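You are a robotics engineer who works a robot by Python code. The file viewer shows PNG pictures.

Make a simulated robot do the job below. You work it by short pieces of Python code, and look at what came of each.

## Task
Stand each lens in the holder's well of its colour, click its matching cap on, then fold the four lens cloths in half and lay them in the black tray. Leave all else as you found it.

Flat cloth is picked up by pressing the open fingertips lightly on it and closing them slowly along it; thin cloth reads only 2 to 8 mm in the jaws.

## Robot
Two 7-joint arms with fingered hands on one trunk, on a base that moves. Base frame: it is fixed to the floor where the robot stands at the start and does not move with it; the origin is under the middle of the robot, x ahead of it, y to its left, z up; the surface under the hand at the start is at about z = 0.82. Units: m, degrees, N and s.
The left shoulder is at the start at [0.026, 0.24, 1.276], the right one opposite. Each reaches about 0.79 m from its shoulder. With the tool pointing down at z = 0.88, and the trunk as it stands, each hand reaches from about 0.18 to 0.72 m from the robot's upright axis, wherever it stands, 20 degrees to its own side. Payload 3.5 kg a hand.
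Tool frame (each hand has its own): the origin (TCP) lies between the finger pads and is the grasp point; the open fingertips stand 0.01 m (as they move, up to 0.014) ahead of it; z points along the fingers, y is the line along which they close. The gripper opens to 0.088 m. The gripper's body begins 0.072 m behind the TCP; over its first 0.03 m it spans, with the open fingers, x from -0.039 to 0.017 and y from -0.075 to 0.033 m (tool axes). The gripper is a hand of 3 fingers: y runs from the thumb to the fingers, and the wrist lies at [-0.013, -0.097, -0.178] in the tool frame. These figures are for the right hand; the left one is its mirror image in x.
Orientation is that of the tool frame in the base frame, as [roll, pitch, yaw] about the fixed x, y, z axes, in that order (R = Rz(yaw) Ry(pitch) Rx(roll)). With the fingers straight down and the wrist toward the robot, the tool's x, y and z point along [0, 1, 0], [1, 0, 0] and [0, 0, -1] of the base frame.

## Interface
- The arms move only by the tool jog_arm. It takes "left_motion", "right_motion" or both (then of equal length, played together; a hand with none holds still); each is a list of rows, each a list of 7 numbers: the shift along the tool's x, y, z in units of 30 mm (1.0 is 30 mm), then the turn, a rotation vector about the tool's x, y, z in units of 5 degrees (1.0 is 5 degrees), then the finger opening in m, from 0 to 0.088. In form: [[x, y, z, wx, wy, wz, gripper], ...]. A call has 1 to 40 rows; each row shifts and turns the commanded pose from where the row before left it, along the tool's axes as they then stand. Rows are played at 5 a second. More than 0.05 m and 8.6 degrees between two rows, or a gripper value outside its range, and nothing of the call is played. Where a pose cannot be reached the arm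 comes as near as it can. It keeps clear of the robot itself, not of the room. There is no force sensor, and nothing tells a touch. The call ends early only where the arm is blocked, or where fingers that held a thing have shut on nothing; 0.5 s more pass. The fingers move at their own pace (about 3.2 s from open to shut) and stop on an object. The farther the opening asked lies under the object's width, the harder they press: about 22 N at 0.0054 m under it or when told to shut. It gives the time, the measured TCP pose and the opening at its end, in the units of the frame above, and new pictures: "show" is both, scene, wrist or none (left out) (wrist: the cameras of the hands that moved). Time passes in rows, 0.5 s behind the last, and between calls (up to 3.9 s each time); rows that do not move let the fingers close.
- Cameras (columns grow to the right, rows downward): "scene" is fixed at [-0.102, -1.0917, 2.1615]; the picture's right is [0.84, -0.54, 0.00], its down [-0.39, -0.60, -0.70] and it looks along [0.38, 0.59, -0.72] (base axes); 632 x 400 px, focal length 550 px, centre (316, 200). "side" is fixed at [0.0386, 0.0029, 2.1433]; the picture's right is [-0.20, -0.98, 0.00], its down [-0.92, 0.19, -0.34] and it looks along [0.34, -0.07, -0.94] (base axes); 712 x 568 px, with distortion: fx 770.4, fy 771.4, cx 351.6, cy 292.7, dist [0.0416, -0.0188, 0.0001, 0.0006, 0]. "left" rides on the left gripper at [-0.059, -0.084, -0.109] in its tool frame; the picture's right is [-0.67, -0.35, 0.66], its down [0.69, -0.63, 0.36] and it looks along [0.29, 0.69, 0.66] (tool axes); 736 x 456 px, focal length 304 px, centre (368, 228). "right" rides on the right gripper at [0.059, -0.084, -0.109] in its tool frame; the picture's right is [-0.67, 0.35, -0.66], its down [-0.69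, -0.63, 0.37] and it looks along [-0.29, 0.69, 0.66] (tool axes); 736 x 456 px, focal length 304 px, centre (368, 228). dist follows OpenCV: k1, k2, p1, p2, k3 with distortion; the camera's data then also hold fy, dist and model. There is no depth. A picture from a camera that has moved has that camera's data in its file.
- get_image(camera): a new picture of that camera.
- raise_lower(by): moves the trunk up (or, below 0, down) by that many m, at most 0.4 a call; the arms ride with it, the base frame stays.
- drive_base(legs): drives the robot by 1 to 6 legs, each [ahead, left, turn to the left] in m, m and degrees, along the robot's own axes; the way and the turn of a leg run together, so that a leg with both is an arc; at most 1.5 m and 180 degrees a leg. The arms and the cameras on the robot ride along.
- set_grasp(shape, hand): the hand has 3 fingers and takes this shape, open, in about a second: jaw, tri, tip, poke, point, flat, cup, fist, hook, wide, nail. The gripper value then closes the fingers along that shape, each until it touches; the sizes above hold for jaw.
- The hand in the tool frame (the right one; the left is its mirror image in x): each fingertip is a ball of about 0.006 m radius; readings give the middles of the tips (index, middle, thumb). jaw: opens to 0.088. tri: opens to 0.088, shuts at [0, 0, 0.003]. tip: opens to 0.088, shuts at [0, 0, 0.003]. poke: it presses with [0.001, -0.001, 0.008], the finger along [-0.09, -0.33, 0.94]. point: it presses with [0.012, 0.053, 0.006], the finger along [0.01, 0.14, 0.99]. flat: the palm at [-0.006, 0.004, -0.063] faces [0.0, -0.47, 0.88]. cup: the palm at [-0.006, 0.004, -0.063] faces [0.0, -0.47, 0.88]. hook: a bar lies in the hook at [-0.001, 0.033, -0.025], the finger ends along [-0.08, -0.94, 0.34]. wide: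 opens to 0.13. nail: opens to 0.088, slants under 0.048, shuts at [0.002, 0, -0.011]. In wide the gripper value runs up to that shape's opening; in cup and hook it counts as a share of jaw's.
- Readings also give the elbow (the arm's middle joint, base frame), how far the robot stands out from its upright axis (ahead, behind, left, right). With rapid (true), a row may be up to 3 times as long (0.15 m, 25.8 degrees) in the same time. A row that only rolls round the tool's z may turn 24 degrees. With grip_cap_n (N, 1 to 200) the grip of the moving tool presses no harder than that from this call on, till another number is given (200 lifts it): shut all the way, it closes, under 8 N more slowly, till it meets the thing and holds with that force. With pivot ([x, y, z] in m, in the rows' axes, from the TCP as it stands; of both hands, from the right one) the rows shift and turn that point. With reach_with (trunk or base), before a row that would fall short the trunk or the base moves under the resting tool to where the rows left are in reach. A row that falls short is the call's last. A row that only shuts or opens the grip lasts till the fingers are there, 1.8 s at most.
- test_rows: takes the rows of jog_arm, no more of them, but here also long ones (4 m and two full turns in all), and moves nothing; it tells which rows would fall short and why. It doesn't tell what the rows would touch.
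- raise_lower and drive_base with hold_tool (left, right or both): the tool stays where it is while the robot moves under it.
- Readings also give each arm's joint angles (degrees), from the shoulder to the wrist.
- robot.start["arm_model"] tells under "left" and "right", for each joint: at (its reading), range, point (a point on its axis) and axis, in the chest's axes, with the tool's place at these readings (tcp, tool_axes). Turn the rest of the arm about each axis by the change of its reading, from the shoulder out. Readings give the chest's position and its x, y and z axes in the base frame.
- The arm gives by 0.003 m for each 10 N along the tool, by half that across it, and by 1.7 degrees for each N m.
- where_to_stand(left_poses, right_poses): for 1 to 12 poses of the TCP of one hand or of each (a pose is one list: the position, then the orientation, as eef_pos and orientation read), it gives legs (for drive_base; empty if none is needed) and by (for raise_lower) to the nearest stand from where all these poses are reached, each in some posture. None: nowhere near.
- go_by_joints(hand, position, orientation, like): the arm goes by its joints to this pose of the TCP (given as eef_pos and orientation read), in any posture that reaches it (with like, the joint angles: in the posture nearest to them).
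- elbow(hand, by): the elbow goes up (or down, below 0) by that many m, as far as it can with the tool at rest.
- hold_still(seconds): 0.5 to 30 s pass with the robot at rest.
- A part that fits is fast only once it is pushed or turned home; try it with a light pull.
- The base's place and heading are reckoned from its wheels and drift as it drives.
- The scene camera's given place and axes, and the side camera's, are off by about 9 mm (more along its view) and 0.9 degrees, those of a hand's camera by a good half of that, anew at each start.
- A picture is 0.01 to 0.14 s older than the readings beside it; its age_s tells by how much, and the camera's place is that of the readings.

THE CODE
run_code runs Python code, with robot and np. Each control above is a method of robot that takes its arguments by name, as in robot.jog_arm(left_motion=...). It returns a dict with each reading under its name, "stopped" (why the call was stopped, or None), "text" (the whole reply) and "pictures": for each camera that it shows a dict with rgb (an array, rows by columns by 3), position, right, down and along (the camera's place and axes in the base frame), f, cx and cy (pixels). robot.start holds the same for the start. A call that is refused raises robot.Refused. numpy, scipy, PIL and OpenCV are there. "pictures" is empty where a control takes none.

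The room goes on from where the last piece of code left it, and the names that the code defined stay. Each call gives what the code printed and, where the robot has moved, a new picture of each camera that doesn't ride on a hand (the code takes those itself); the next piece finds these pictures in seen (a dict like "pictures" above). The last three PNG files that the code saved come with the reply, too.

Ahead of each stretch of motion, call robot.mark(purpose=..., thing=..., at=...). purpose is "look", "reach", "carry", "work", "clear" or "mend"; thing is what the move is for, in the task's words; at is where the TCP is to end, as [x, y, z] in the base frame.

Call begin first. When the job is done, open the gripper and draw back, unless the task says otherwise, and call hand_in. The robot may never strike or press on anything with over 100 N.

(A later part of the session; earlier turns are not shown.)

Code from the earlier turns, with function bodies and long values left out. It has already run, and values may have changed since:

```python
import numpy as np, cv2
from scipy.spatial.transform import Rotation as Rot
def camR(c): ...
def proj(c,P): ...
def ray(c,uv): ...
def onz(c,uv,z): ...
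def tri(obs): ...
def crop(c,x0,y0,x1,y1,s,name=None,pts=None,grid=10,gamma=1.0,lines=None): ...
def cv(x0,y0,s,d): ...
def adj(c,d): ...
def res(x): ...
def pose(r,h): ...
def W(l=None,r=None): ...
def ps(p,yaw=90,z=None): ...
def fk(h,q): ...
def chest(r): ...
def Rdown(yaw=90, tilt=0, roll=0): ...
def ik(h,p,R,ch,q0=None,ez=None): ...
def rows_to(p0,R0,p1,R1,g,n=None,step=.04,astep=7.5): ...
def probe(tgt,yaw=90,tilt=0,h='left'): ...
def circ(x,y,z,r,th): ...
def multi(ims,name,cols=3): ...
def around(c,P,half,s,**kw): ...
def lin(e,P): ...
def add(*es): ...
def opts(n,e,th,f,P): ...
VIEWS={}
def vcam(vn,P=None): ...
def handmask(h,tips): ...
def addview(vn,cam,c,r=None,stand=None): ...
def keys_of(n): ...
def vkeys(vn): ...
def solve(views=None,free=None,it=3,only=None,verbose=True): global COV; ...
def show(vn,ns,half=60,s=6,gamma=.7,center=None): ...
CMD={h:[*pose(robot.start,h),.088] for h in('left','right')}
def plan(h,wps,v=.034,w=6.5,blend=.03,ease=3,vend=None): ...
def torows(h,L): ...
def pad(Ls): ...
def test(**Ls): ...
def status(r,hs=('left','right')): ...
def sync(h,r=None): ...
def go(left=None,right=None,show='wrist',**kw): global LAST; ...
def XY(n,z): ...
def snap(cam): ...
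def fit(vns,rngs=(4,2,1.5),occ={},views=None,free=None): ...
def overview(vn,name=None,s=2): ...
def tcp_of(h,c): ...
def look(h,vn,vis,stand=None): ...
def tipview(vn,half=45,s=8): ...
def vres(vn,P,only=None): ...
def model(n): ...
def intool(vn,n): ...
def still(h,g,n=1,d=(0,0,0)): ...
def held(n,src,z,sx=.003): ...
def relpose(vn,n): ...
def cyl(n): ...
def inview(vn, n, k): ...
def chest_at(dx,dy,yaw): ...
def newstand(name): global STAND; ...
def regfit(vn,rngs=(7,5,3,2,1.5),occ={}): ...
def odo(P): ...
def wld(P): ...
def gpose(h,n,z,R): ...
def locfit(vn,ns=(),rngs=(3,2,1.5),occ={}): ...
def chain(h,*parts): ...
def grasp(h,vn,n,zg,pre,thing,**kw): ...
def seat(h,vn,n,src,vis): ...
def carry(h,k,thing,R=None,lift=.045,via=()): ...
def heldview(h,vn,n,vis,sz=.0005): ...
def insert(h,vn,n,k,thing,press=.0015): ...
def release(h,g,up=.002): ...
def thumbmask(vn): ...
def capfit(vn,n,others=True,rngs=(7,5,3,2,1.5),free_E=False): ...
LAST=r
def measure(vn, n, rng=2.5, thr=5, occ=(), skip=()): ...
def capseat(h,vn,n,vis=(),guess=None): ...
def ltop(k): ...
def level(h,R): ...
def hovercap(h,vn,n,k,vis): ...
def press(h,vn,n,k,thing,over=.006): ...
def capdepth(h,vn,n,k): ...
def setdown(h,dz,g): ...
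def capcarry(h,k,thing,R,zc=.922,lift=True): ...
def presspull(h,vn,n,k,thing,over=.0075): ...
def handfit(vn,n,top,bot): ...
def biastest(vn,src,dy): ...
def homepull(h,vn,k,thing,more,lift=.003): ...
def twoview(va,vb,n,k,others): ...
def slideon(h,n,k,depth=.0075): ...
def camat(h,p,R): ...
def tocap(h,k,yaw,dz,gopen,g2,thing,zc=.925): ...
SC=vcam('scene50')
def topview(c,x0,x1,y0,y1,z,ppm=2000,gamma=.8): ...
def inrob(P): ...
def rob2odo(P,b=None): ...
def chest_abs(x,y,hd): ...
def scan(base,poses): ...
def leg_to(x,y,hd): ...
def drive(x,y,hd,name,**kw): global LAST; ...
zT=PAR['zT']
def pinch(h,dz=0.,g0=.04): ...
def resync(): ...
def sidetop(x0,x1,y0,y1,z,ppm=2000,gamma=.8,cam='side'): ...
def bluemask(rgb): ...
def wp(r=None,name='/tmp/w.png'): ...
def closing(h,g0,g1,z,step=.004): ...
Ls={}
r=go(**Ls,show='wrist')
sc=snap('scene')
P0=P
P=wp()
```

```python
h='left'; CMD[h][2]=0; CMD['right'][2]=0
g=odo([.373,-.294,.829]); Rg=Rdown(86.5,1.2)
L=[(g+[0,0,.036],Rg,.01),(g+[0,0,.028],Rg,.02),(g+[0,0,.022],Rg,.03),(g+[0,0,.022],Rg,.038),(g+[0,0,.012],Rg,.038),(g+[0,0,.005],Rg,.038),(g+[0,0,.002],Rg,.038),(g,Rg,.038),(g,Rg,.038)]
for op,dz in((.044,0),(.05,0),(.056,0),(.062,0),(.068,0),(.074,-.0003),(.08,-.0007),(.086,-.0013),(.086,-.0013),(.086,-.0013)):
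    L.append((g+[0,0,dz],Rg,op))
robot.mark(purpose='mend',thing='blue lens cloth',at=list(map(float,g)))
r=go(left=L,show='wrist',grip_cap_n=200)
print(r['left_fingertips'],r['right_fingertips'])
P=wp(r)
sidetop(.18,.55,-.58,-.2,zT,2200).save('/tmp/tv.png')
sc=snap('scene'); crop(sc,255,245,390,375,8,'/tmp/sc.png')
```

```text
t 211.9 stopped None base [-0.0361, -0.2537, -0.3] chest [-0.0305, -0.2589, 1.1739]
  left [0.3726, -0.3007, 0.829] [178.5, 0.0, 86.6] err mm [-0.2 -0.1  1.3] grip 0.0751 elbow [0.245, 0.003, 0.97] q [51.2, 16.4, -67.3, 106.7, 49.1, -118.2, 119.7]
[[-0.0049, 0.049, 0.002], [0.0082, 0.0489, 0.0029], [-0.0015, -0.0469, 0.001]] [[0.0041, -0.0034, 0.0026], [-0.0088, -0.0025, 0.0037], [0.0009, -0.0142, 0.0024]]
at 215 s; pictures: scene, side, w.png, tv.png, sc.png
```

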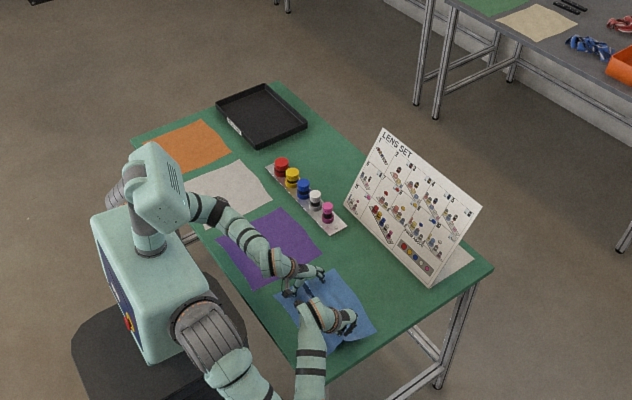

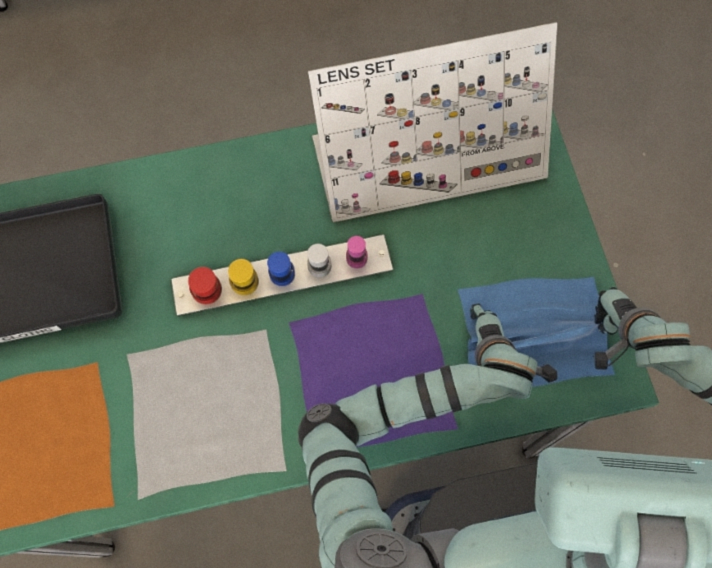

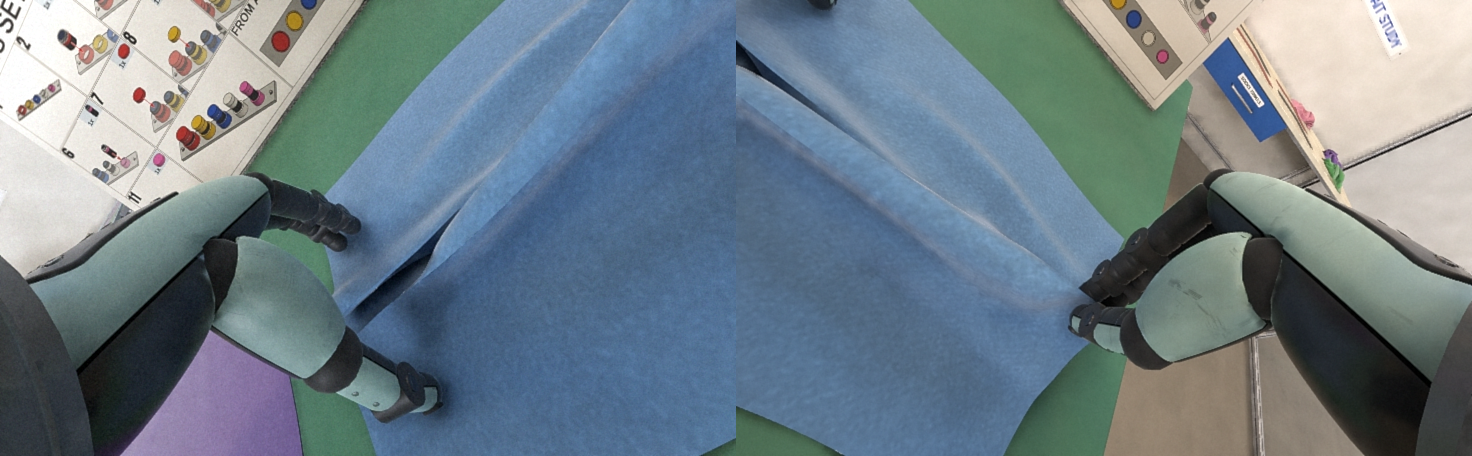

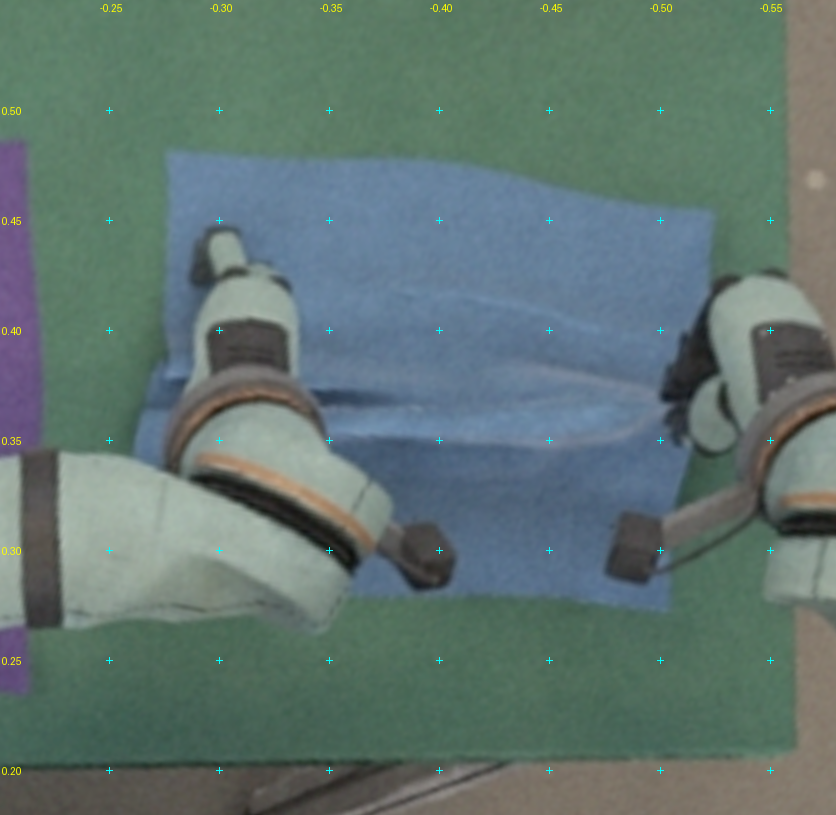

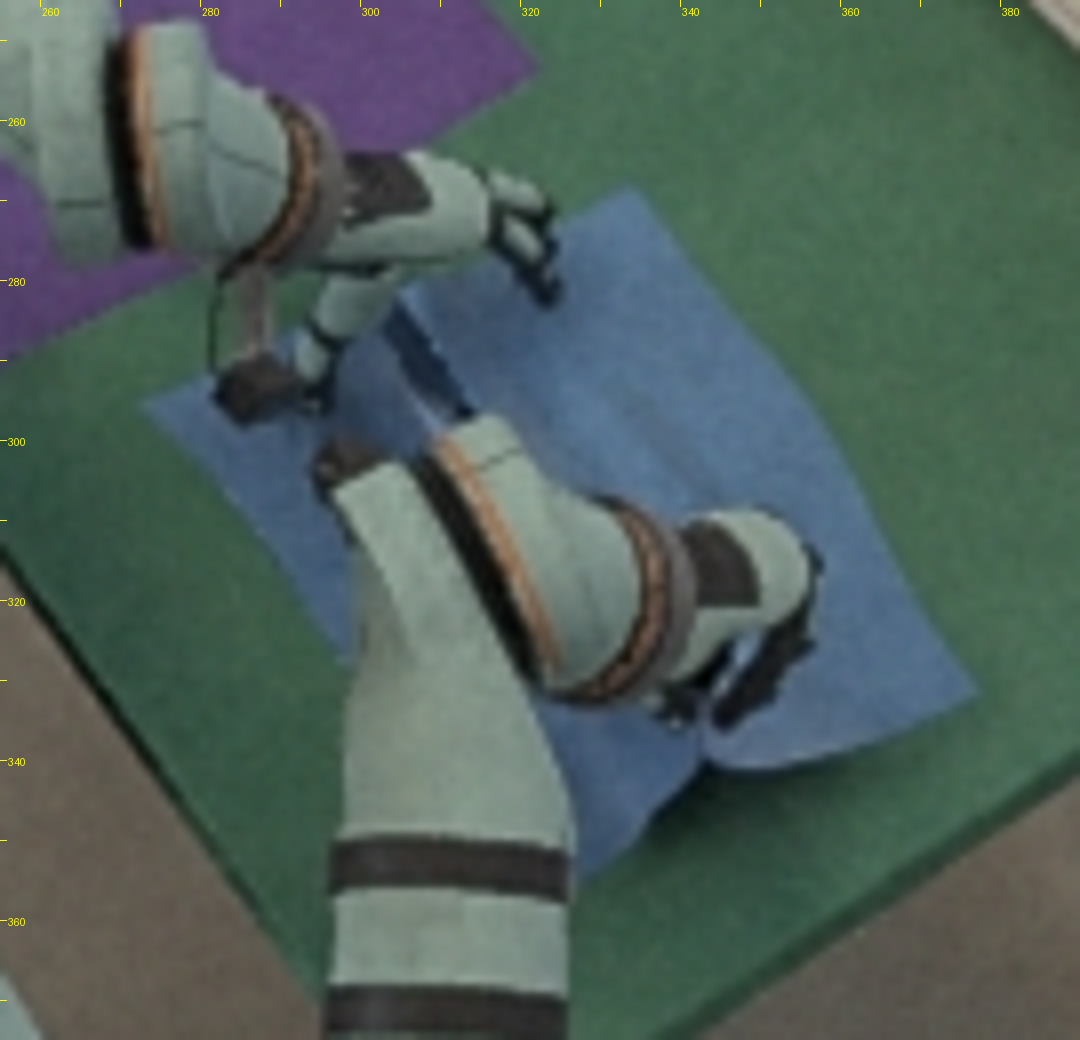

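```python
def toolcam(h): return camat(h,np.zeros(3),np.eye(3))
def onx(c,uv,x):
    d=ray(c,uv); p=np.array(c['position']); return p+d*((x-p[0])/d[:,0])[:,None]
ims=[]
for vn in('C_l','C_l2','C_l3'):
    v=VIEWS[vn]; c=toolcam('left'); U=proj(c,np.array(v['tips']))
    print(vn,v['tips'],U.round(1))
    u,w=U[2]; ims.append(crop(v['c'],u-45,w-40,u+25,w+30,7,pts=U,gamma=.55))
c=snap('left'); U=proj(toolcam('left'),np.array(LAST['left_fingertips'])); u,w=U[2]; ims.append(crop(c,u-45,w-40,u+25,w+30,7,pts=U,gamma=.55)); print(U)
for vn in('C_l','C_l2','C_l3'):
    v=VIEWS[vn]; U0=proj(toolcam('left'),np.array(v['tips'])); u,w=U0[0]; ims.append(crop(v['c'],u-48,w-40,u+22,w+30,7,pts=U0,gamma=.55))
u,w=U[0]; ims.append(crop(c,u-48,w-40,u+22,w+30,7,pts=U,gamma=.55))
multi(ims,'/tmp/tips.png',4)
```

```text
C_l [[-0.0052, 0.0256, 0.0028], [0.0091, 0.0273, 0.0041], [0.0005, -0.0271, 0.0022]] [[367.5 242.8]
 [351.  258.6]
 [400.5 333.2]]
C_l2 [[-0.0051, 0.0027, 0.004], [0.0082, -0.0023, 0.0027], [-0.0001, -0.0019, 0.0028]] [[385.1 274.5]
 [368.9 298.6]
 [380.2 287.5]]
C_l3 [[-0.0047, 0.0019, 0.0046], [0.0093, 0.002, 0.0042], [-0.0005, -0.0068, 0.0028]] [[385.9 276.6]
 [366.4 293.9]
 [384.6 294.8]]
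[[352.6254 216.6349]
 [339.6326 232.2582]
 [424.5279 375.2638]]
at 217 s; pictures: tips.png
```

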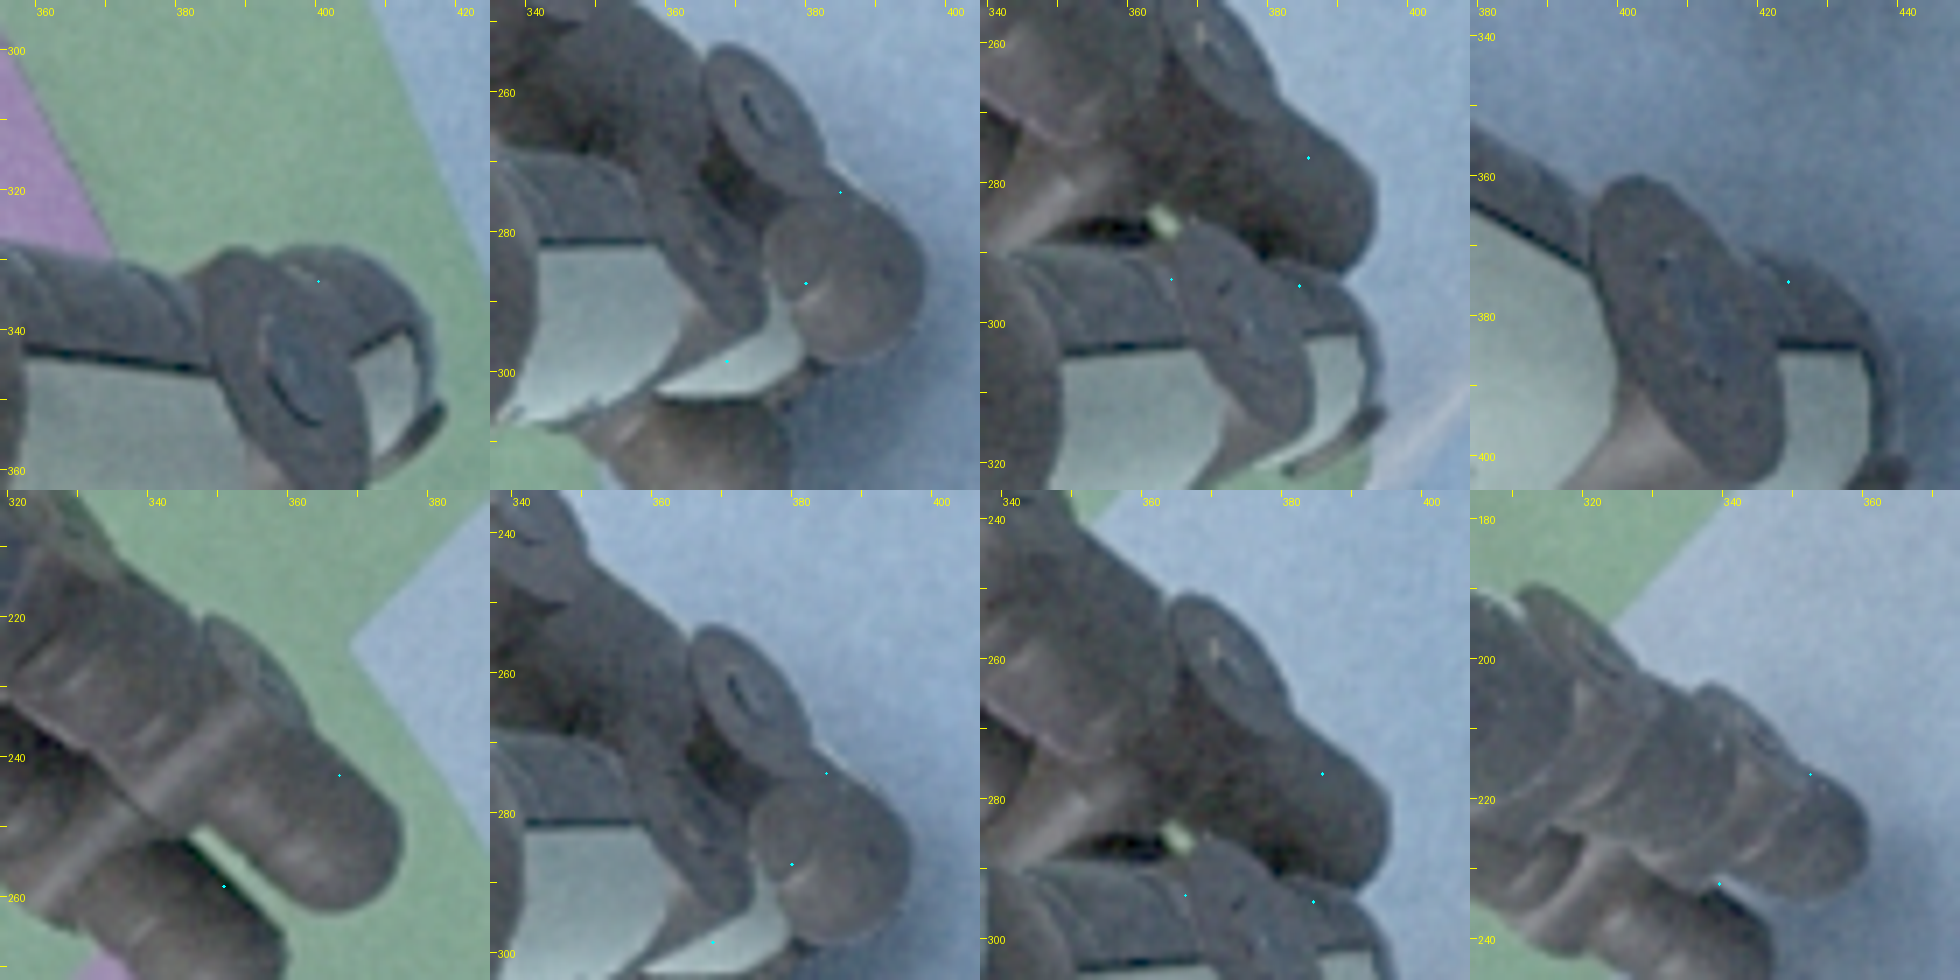

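```python
h='left'; p,R,g=CMD[h]; th=np.array([-.0015,-.048,.001])
t0=p+R@th; t0[2]=.8263
R1=Rdown(86.5,4.5); d=R[:,1]*[1,1,0]
L=[(t0-R1@th,R1,g)]+[(t0-d*s-R1@th,R1,g) for s in np.arange(.002,.0261,.003)]
robot.mark(purpose='mend',thing='blue lens cloth',at=list(map(float,L[-1][0])))
r=go(left=L,show='wrist')
print(r['left_fingertips'],r['right_fingertips'])
p,R=pose(r,'left'); print([(p+R@np.array(t)).round(4) for t in r['left_fingertips']])
P=wp(r)
sidetop(.18,.55,-.58,-.2,zT,2200).save('/tmp/tv.png')
sc=snap('scene'); crop(sc,255,245,390,375,8,'/tmp/sc.png')
```

```text
t 220.4 stopped None base [-0.0361, -0.2537, -0.3] chest [-0.0293, -0.2588, 1.1737]
  left [0.3478, -0.299, 0.8324] [175.8, 0.1, 86.7] err mm [1.2 0.  1.3] grip 0.0729 elbow [0.232, 0.004, 0.956] q [48.1, 16.0, -69.3, 112.1, 46.7, -124.5, 124.3]
[[-0.0049, 0.049, 0.002], [0.0094, 0.049, 0.0037], [-0.0018, -0.0382, 0.002]] [[0.0041, -0.0034, 0.0026], [-0.0088, -0.0025, 0.0037], [0.0009, -0.0142, 0.0024]]
[array([ 0.3965, -0.3067,  0.834 ]), array([ 0.3974, -0.2924,  0.8323]), array([ 0.3098, -0.2986,  0.8276])]
at 224 s; pictures: scene, side, w.png, tv.png, sc.png
```

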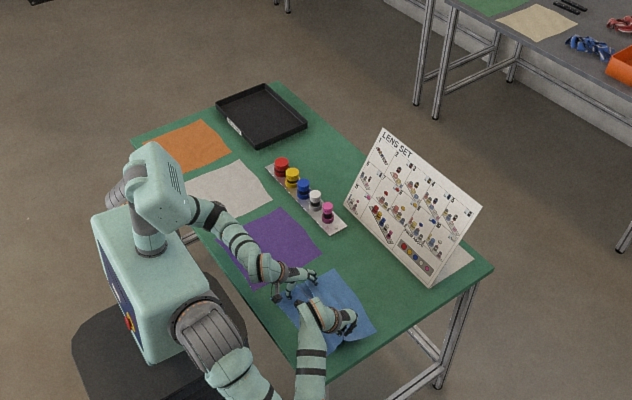

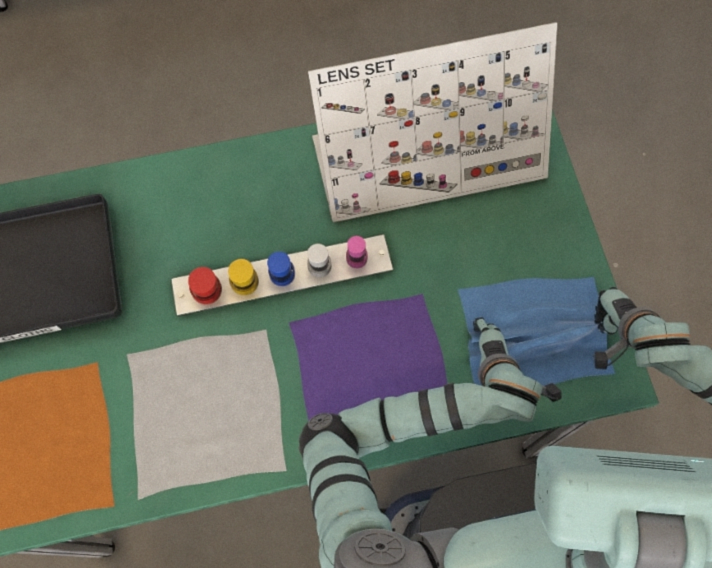

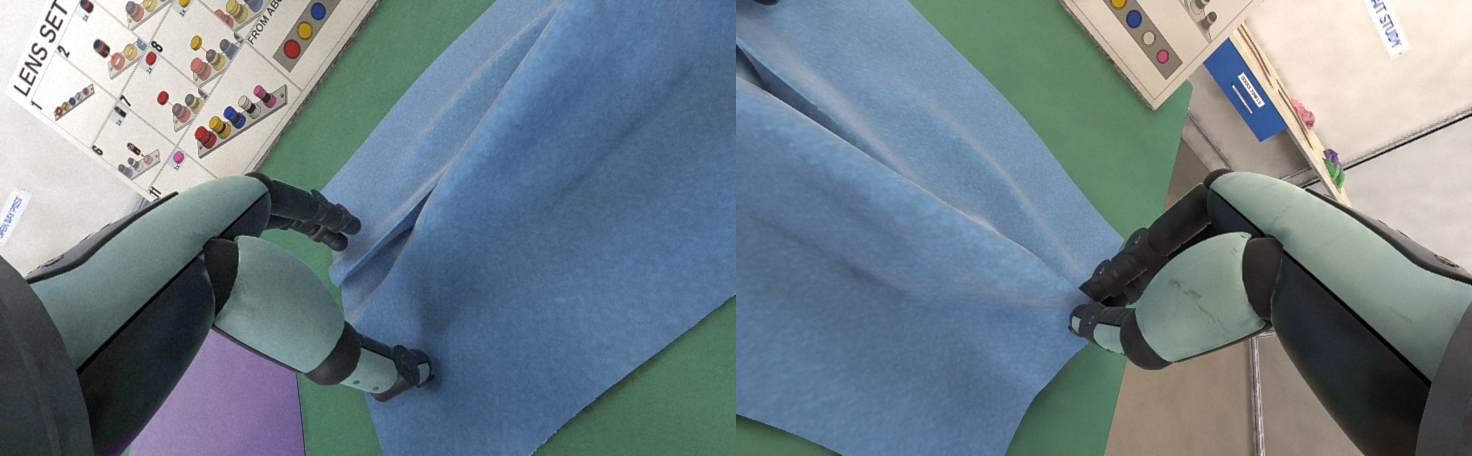

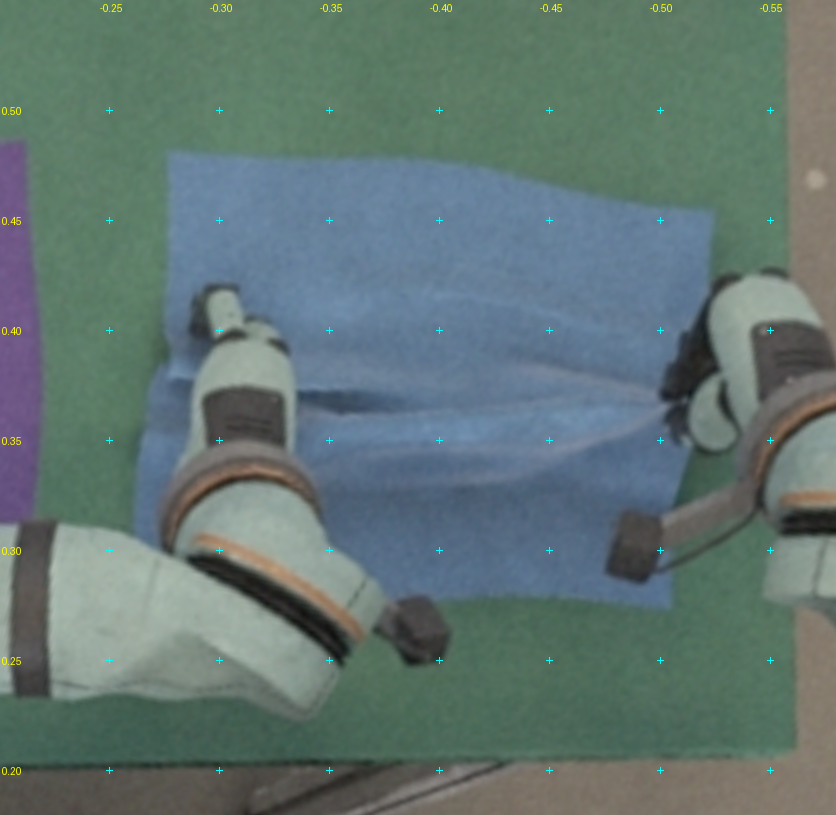

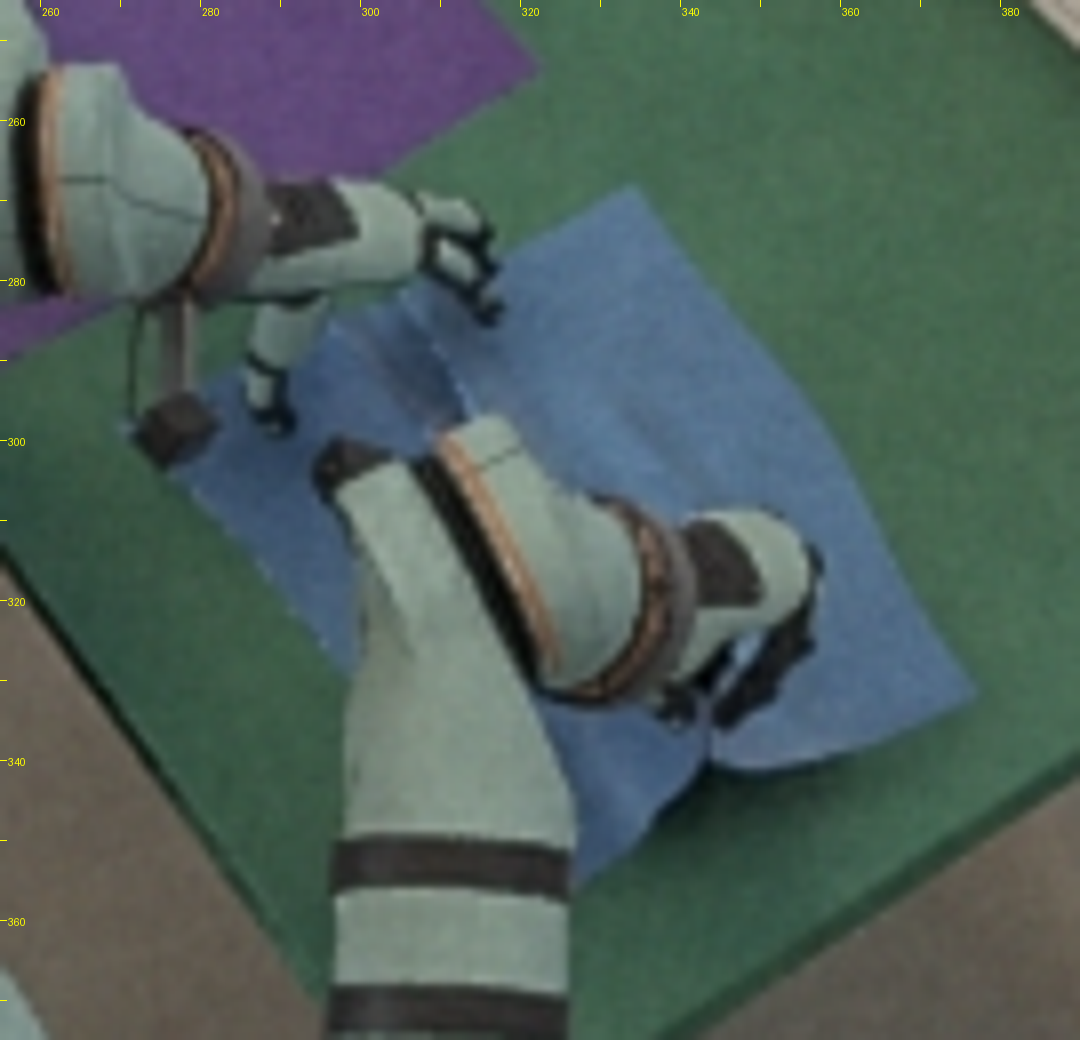

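```python
FL=np.array([.481,-.2765]); FR=np.array([.457,-.5235])
def corner_grasps(FL,FR,inx=.028,iny=.021):
    e=(FL-FR)/np.linalg.norm(FL-FR); n=np.array([e[1],-e[0]]); yaw=90+np.degrees(np.arctan2(n[1],n[0]))
    return {'left':FL-e*iny-n*inx,'right':FR+e*iny-n*inx},yaw
G,yaw=corner_grasps(FL,FR); print(G,yaw)
Rg=Rdown(yaw,1.2)
hov={h:odo([*G[h],.862]) for h in G}
p,R,_=CMD['right']; q=p+[0,-.002,-.024]
LR=chain('right',([(q,None,0,.012)],dict(ease=1)),[(q,R,.028),(q,R,.028)],([(q+[.004,0,.024],None,.036,.014),(hov['right']+[-.02,0,.008],Rg,.05),(hov['right'],Rg,.056)],dict(ease=2)))
p,R,_=CMD['left']
LL=plan('left',[(p+[0,0,.034],None,.08,.012),(hov['left']+[-.02,0,.006],Rg,.062,.022),(hov['left'],Rg,.056)],ease=2)
print(test(left=LL,right=LR))
robot.mark(purpose='mend',thing='blue lens cloth',at=list(map(float,hov['right'])))
r=go(left=LL,right=LR,show='wrist')
print(r['left_fingertips'],r['right_fingertips'])
P=wp(r)
vl=look('left','C_l4',[]); vr=look('right','C_r4',[])
multi([topview(vcam('C_l4'),.33,.55,-.56,-.24,zT,2400),topview(vcam('C_r4'),.33,.55,-.56,-.24,zT,2400)],'/tmp/tv2.png',2)
sidetop(.18,.55,-.58,-.2,zT,2200).save('/tmp/tv.png')
```

```text
{'left': array([ 0.4511, -0.2947]), 'right': array([ 0.4312, -0.4999])} 84.45022057678126
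([12, 12], ['every row is in reach'])
t 229.2 stopped None base [-0.0361, -0.2537, -0.3] chest [-0.0289, -0.259, 1.1737]
  left [0.4506, -0.3016, 0.8603] [178.8, 0.1, 84.4] err mm [-0.3 -0.4 -1.7] grip 0.0577 elbow [0.276, -0.002, 1.008] q [59.5, 17.8, -61.4, 96.2, 52.5, -106.5, 105.8]
  right [0.4308, -0.506, 0.8616] [178.7, 0.0, 84.4] err mm [-0.4  0.4 -0.4] grip 0.0573 elbow [0.118, -0.688, 0.96] q [21.9, 43.3, -22.4, 121.1, 51.9, -101.6, 78.8]
[[-0.0048, 0.0315, 0.0043], [0.0093, 0.0336, 0.0032], [-0.0008, -0.0343, 0.0035]] [[0.0047, 0.0341, 0.0039], [-0.0108, 0.0345, 0.0031], [-0.0011, -0.034, 0.0028]]
C_l4 tcp [ 0.4507 -0.3016  0.8603] minus cmd mm [-0.2 -0.4 -1.7] deg [-0.12 -0.02 -0.07]
C_r4 tcp [ 0.4308 -0.5062  0.8616] minus cmd mm [-0.4  0.2 -0.4] deg [-0.01 -0.04 -0.05]
at 229 s; pictures: scene, side, w.png, tv2.png, tv.png
```

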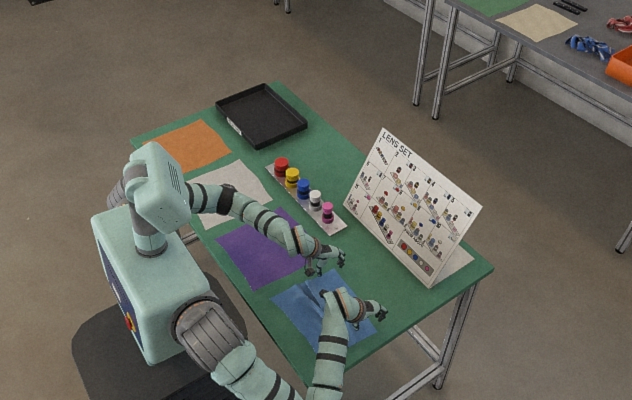

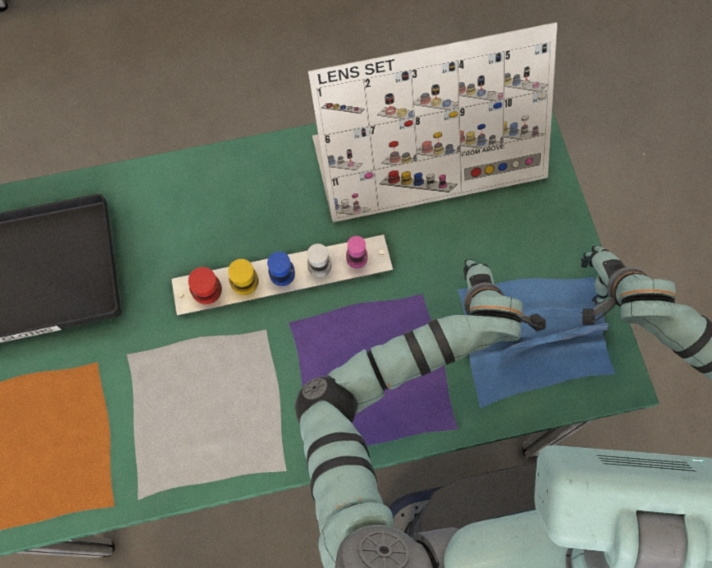

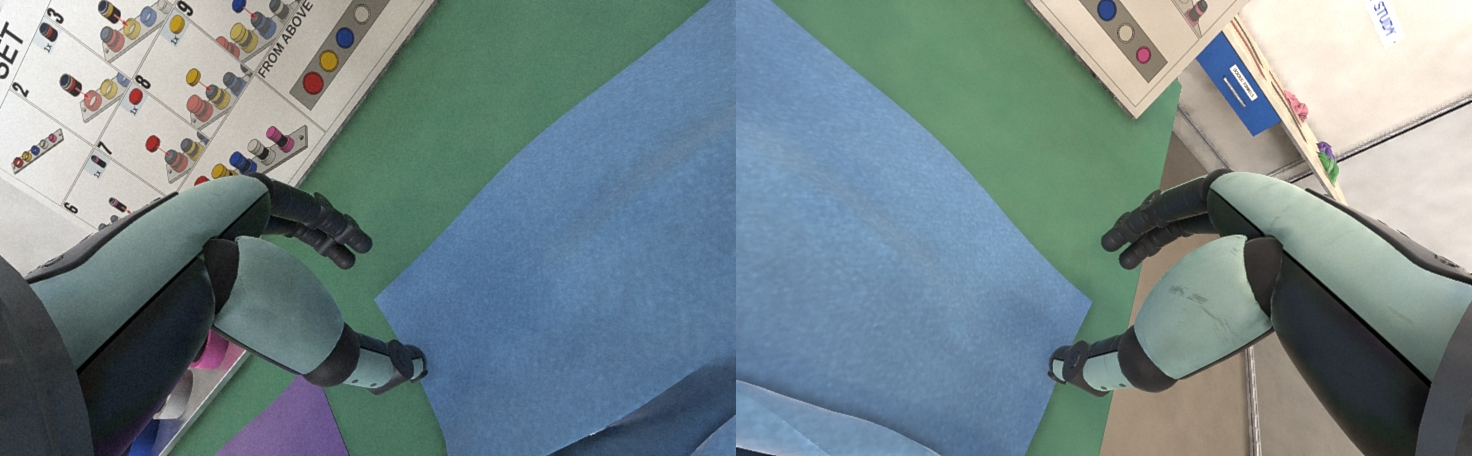

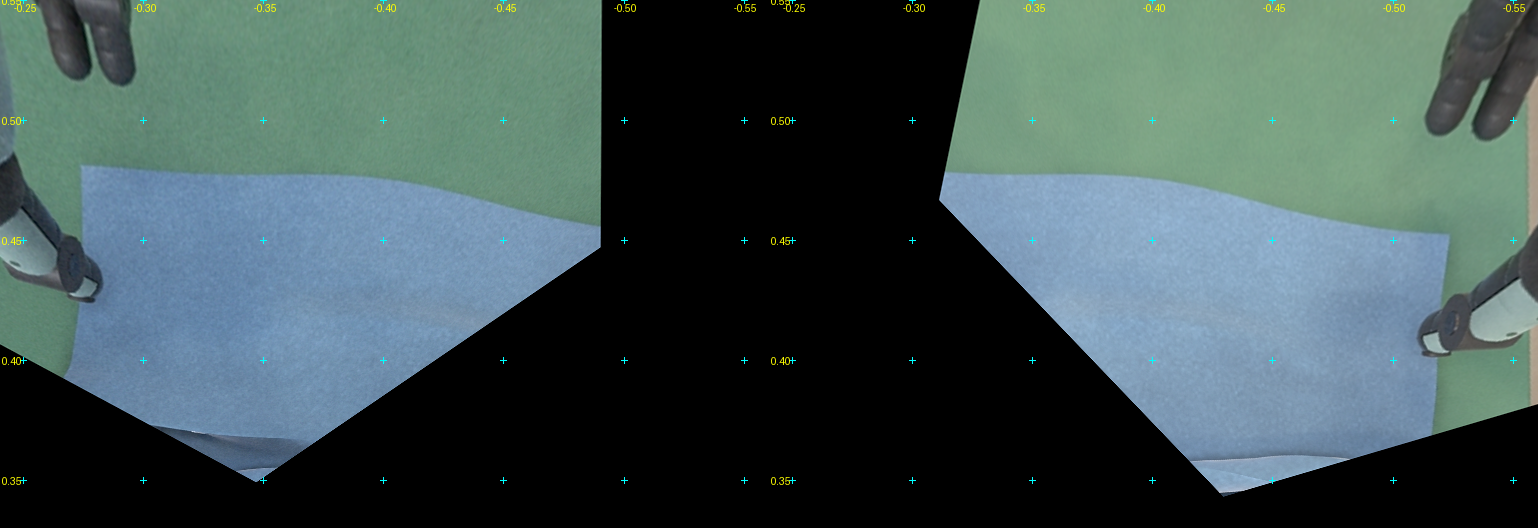

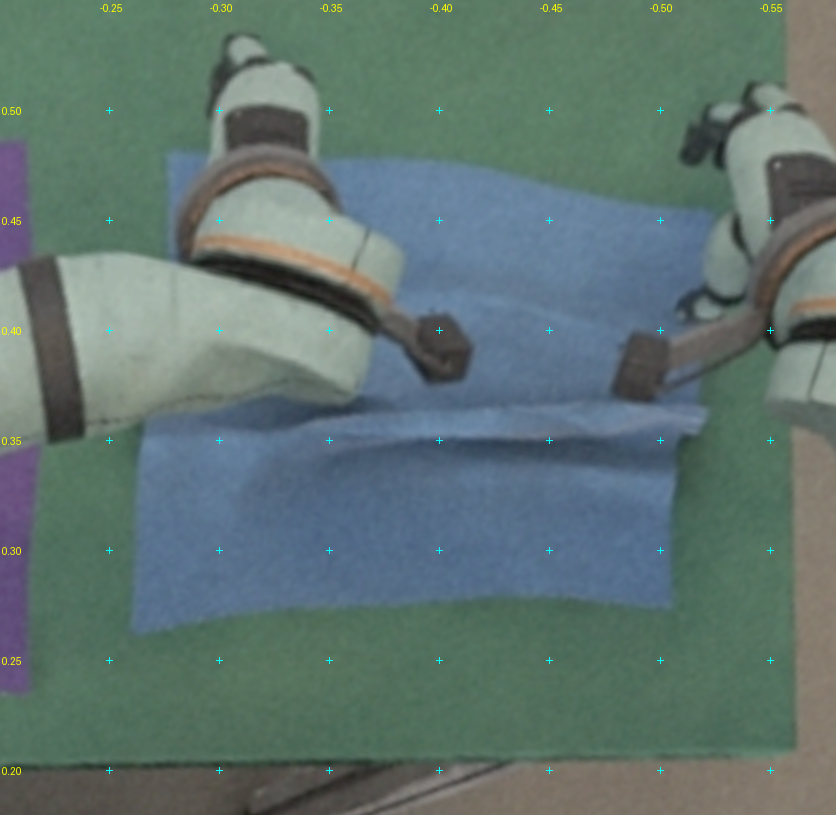

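```python
print(CMD['left'][0],CMD['right'][0]); print(resync())
G={'left':np.array([.455,-.2955,.8288]),'right':np.array([.4272,-.4995,.8288])}
Rg=Rdown(84,0)
def nip(h,g,Rg,op,n=16):
    return chain(h,([(g+[0,0,.01],Rg,op,.014),(g,None,None,.005)],dict(ease=1.5)),[(g,Rg,op)]+[(g,Rg,0)]*n)
Ls={h:nip(h,odo(G[h]),Rg,.056) for h in G}
print({h:len(L) for h,L in Ls.items()})
robot.mark(purpose='reach',thing='blue lens cloth',at=list(map(float,odo(G['right']))))
r=go(**Ls,show='wrist',grip_cap_n=7)
print(r['left_fingertips'],r['right_fingertips'])
P=wp(r)
multi([crop(P['left'],300,220,480,400,4,gamma=.8),crop(P['right'],256,220,436,400,4,gamma=.8)],'/tmp/w2.png',2)
sc=snap('scene'); crop(sc,265,245,400,375,8,'/tmp/sc.png')
```

```text
[ 0.4509 -0.3012  0.862 ] [ 0.4312 -0.5064  0.862 ]
{'left': array([ 0.4513, -0.3011,  0.8611]), 'right': array([ 0.4305, -0.5059,  0.8613])}
{'left': 22, 'right': 22}
t 236.8 stopped None base [-0.0361, -0.2537, -0.3] chest [-0.0302, -0.2587, 1.1737]
  left [0.4532, -0.3024, 0.8297] [-179.9, 0.1, 83.8] err mm [-1.6 -0.4  0.9] grip 0.0015 elbow [0.271, -0.004, 1.001] q [58.3, 17.0, -63.3, 91.4, 49.1, -99.7, 102.5]
  right [0.427, -0.5056, 0.8309] [179.9, -0.1, 84.0] err mm [-0.2  0.5  2.1] grip 0.0 elbow [0.109, -0.684, 0.952] q [20.0, 42.2, -24.5, 117.8, 47.6, -96.6, 76.8]
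[[-0.0047, -0.006, 0.0002], [0.0107, -0.0037, 0.0021], [-0.0004, -0.018, 0.0021]] [[0.0039, -0.0007, 0.0021], [-0.009, -0.0027, 0.0029], [0.0001, -0.012, 0.0031]]
at 237 s; pictures: scene, side, w.png, w2.png, sc.png
```

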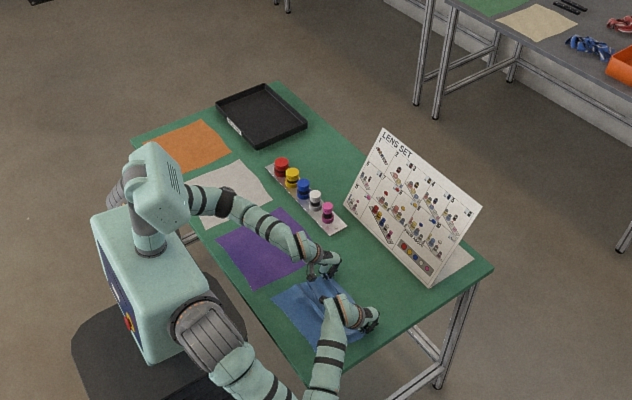

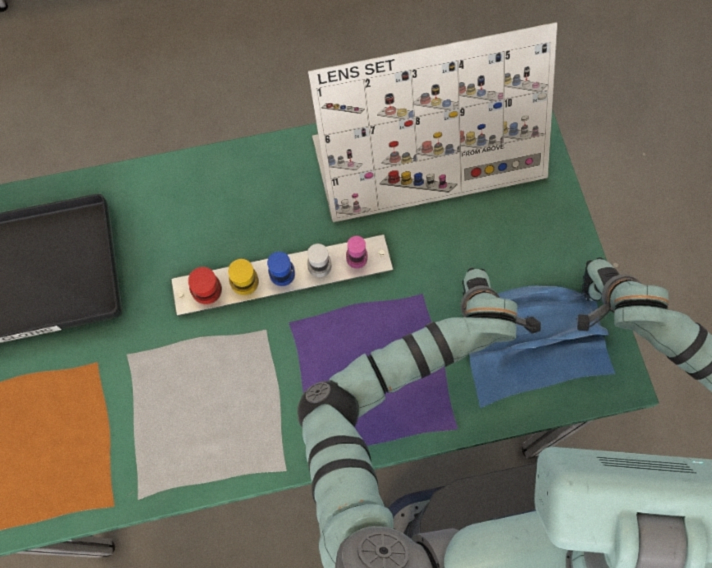

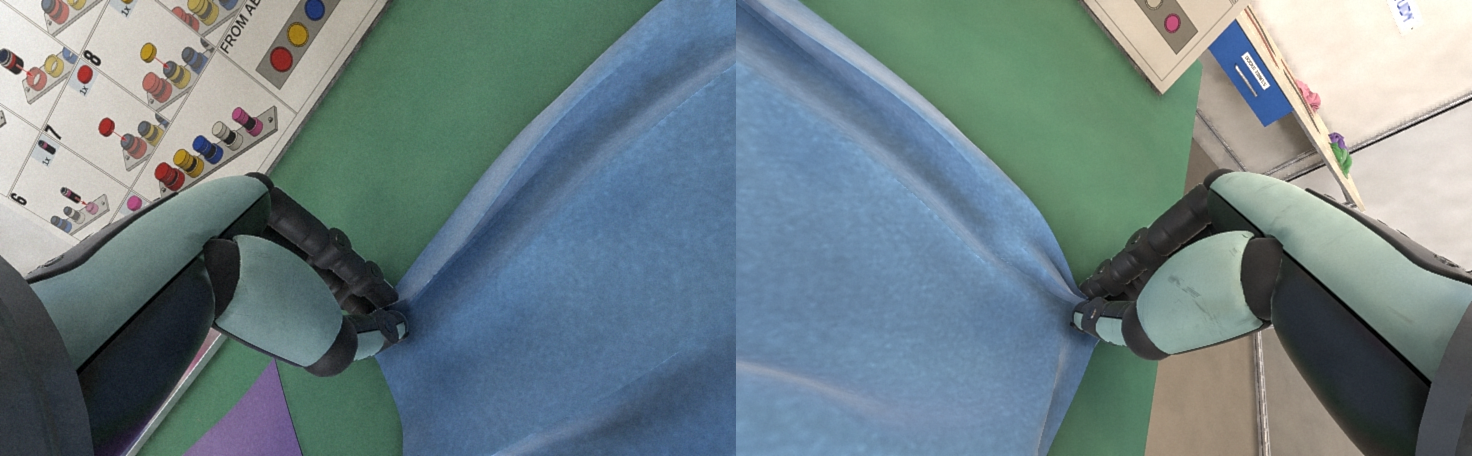

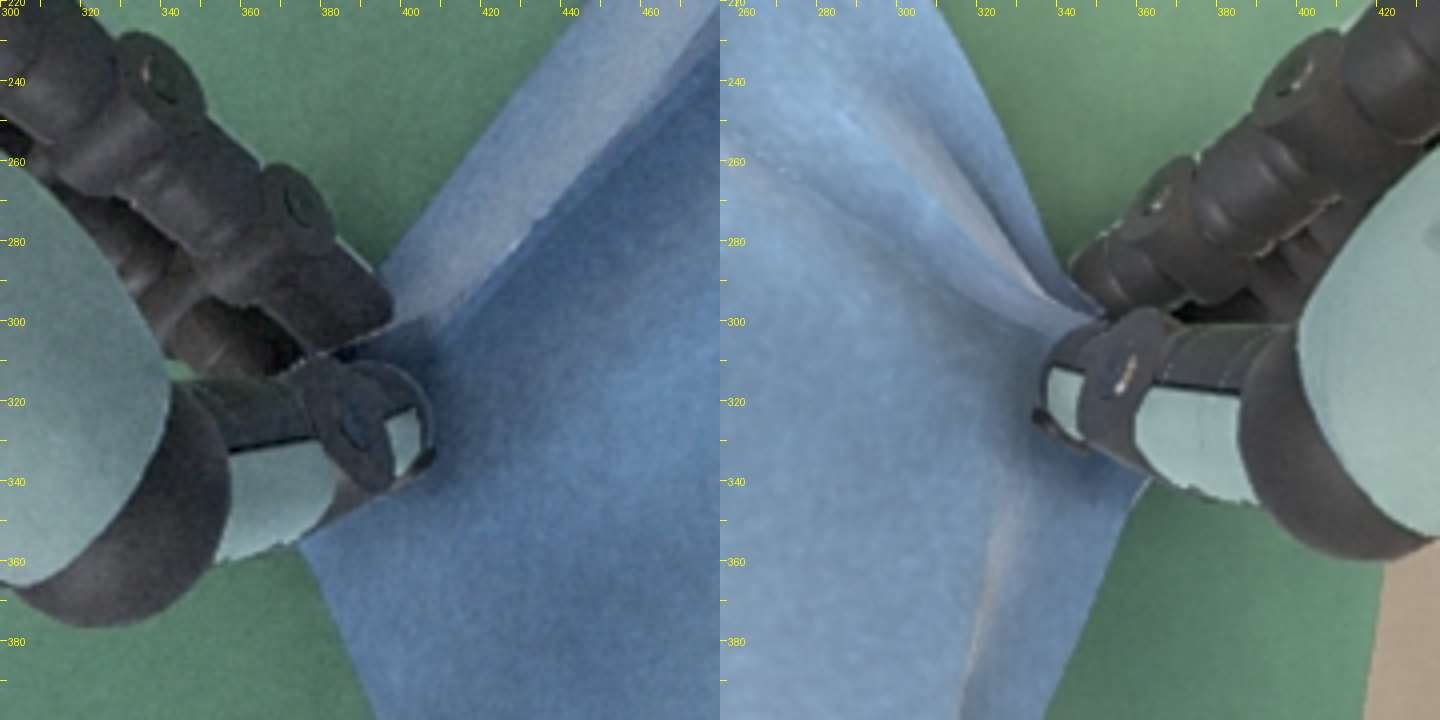

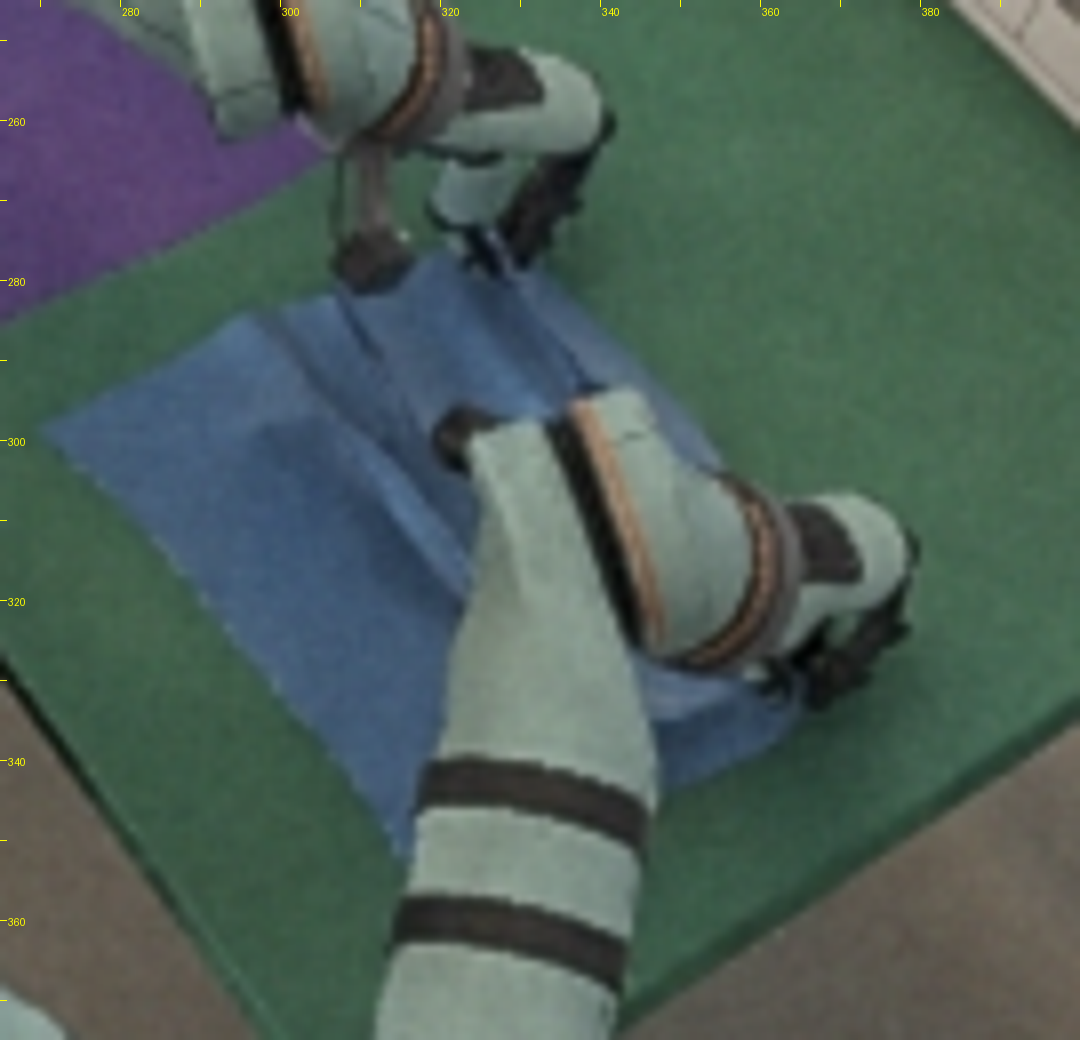

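```python
def mid():
    pl,Rl,_=CMD['left']; pr,Rr,_=CMD['right']; R=(Rot.from_matrix([Rl,Rr]).mean()).as_matrix(); c=(pl+pr)/2
    CMD['mid']=[c,R,CMD['right'][2]]
    return {h:(R.T@(CMD[h][0]-c),R.T@CMD[h][1]) for h in('left','right')}
def both(*parts,off1=None):
    """plan the frame midway between the hands; the hands keep their places in it (or blend to off1)"""
    off=mid(); M=chain('mid',*parts); n=len(M); Ls={}
    for h in off:
        o0,Ro=off[h]; o1=o0 if off1 is None else np.array(off1[h])
        Ls[h]=[(c+R@(o0+(o1-o0)*(i+1)/n),R@Ro,g) for i,(c,R,g) in enumerate(M)]
    return Ls
off=mid(); print(off['left'][0],off['right'][0]); c=CMD['mid'][0]
Ls=both(([(c+[0,0,.015],None,0,.006),(c+[.004,0,.06],Rdown(85,4),0,.016)],dict(ease=2)),off1={h:off[h][0]*.992 for h in off})
robot.mark(purpose='carry',thing='blue lens cloth',at=list(map(float,Ls['right'][-1][0])))
r=go(**Ls,show='wrist')
print(r['left_fingertips'],r['right_fingertips'])
P=wp(r)
multi([crop(P['left'],300,220,480,400,4,gamma=.8),crop(P['right'],256,220,436,400,4,gamma=.8)],'/tmp/w2.png',2)
sc=snap('scene'); crop(sc,265,235,400,365,8,'/tmp/sc.png')
```

```text
[0.1029 0.003  0.    ] [-0.1029 -0.003  -0.    ]
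t 238.7 stopped None base [-0.0361, -0.2537, -0.3] chest [-0.0291, -0.2591, 1.1742]
  left [0.4563, -0.3028, 0.8885] [176.0, -0.2, 85.0] err mm [-0.6 -0.2 -0.5] grip 0.0011 elbow [0.281, -0.004, 1.016] q [61.0, 17.7, -59.7, 98.4, 53.3, -110.8, 107.8]
  right [0.4333, -0.506, 0.8894] [176.3, -0.2, 84.9] err mm [ 0.2 -0.5  0.8] grip 0.0 elbow [0.122, -0.691, 0.965] q [22.9, 43.9, -20.3, 124.2, 53.9, -104.3, 79.6]
[[-0.0053, -0.0045, 0.001], [0.0107, -0.0037, 0.0021], [-0.0001, -0.0168, 0.0022]] [[0.0038, 0.0001, 0.0019], [-0.009, -0.0027, 0.0029], [0.0001, -0.012, 0.0031]]
at 240 s; pictures: scene, side, w.png, w2.png, sc.png
```

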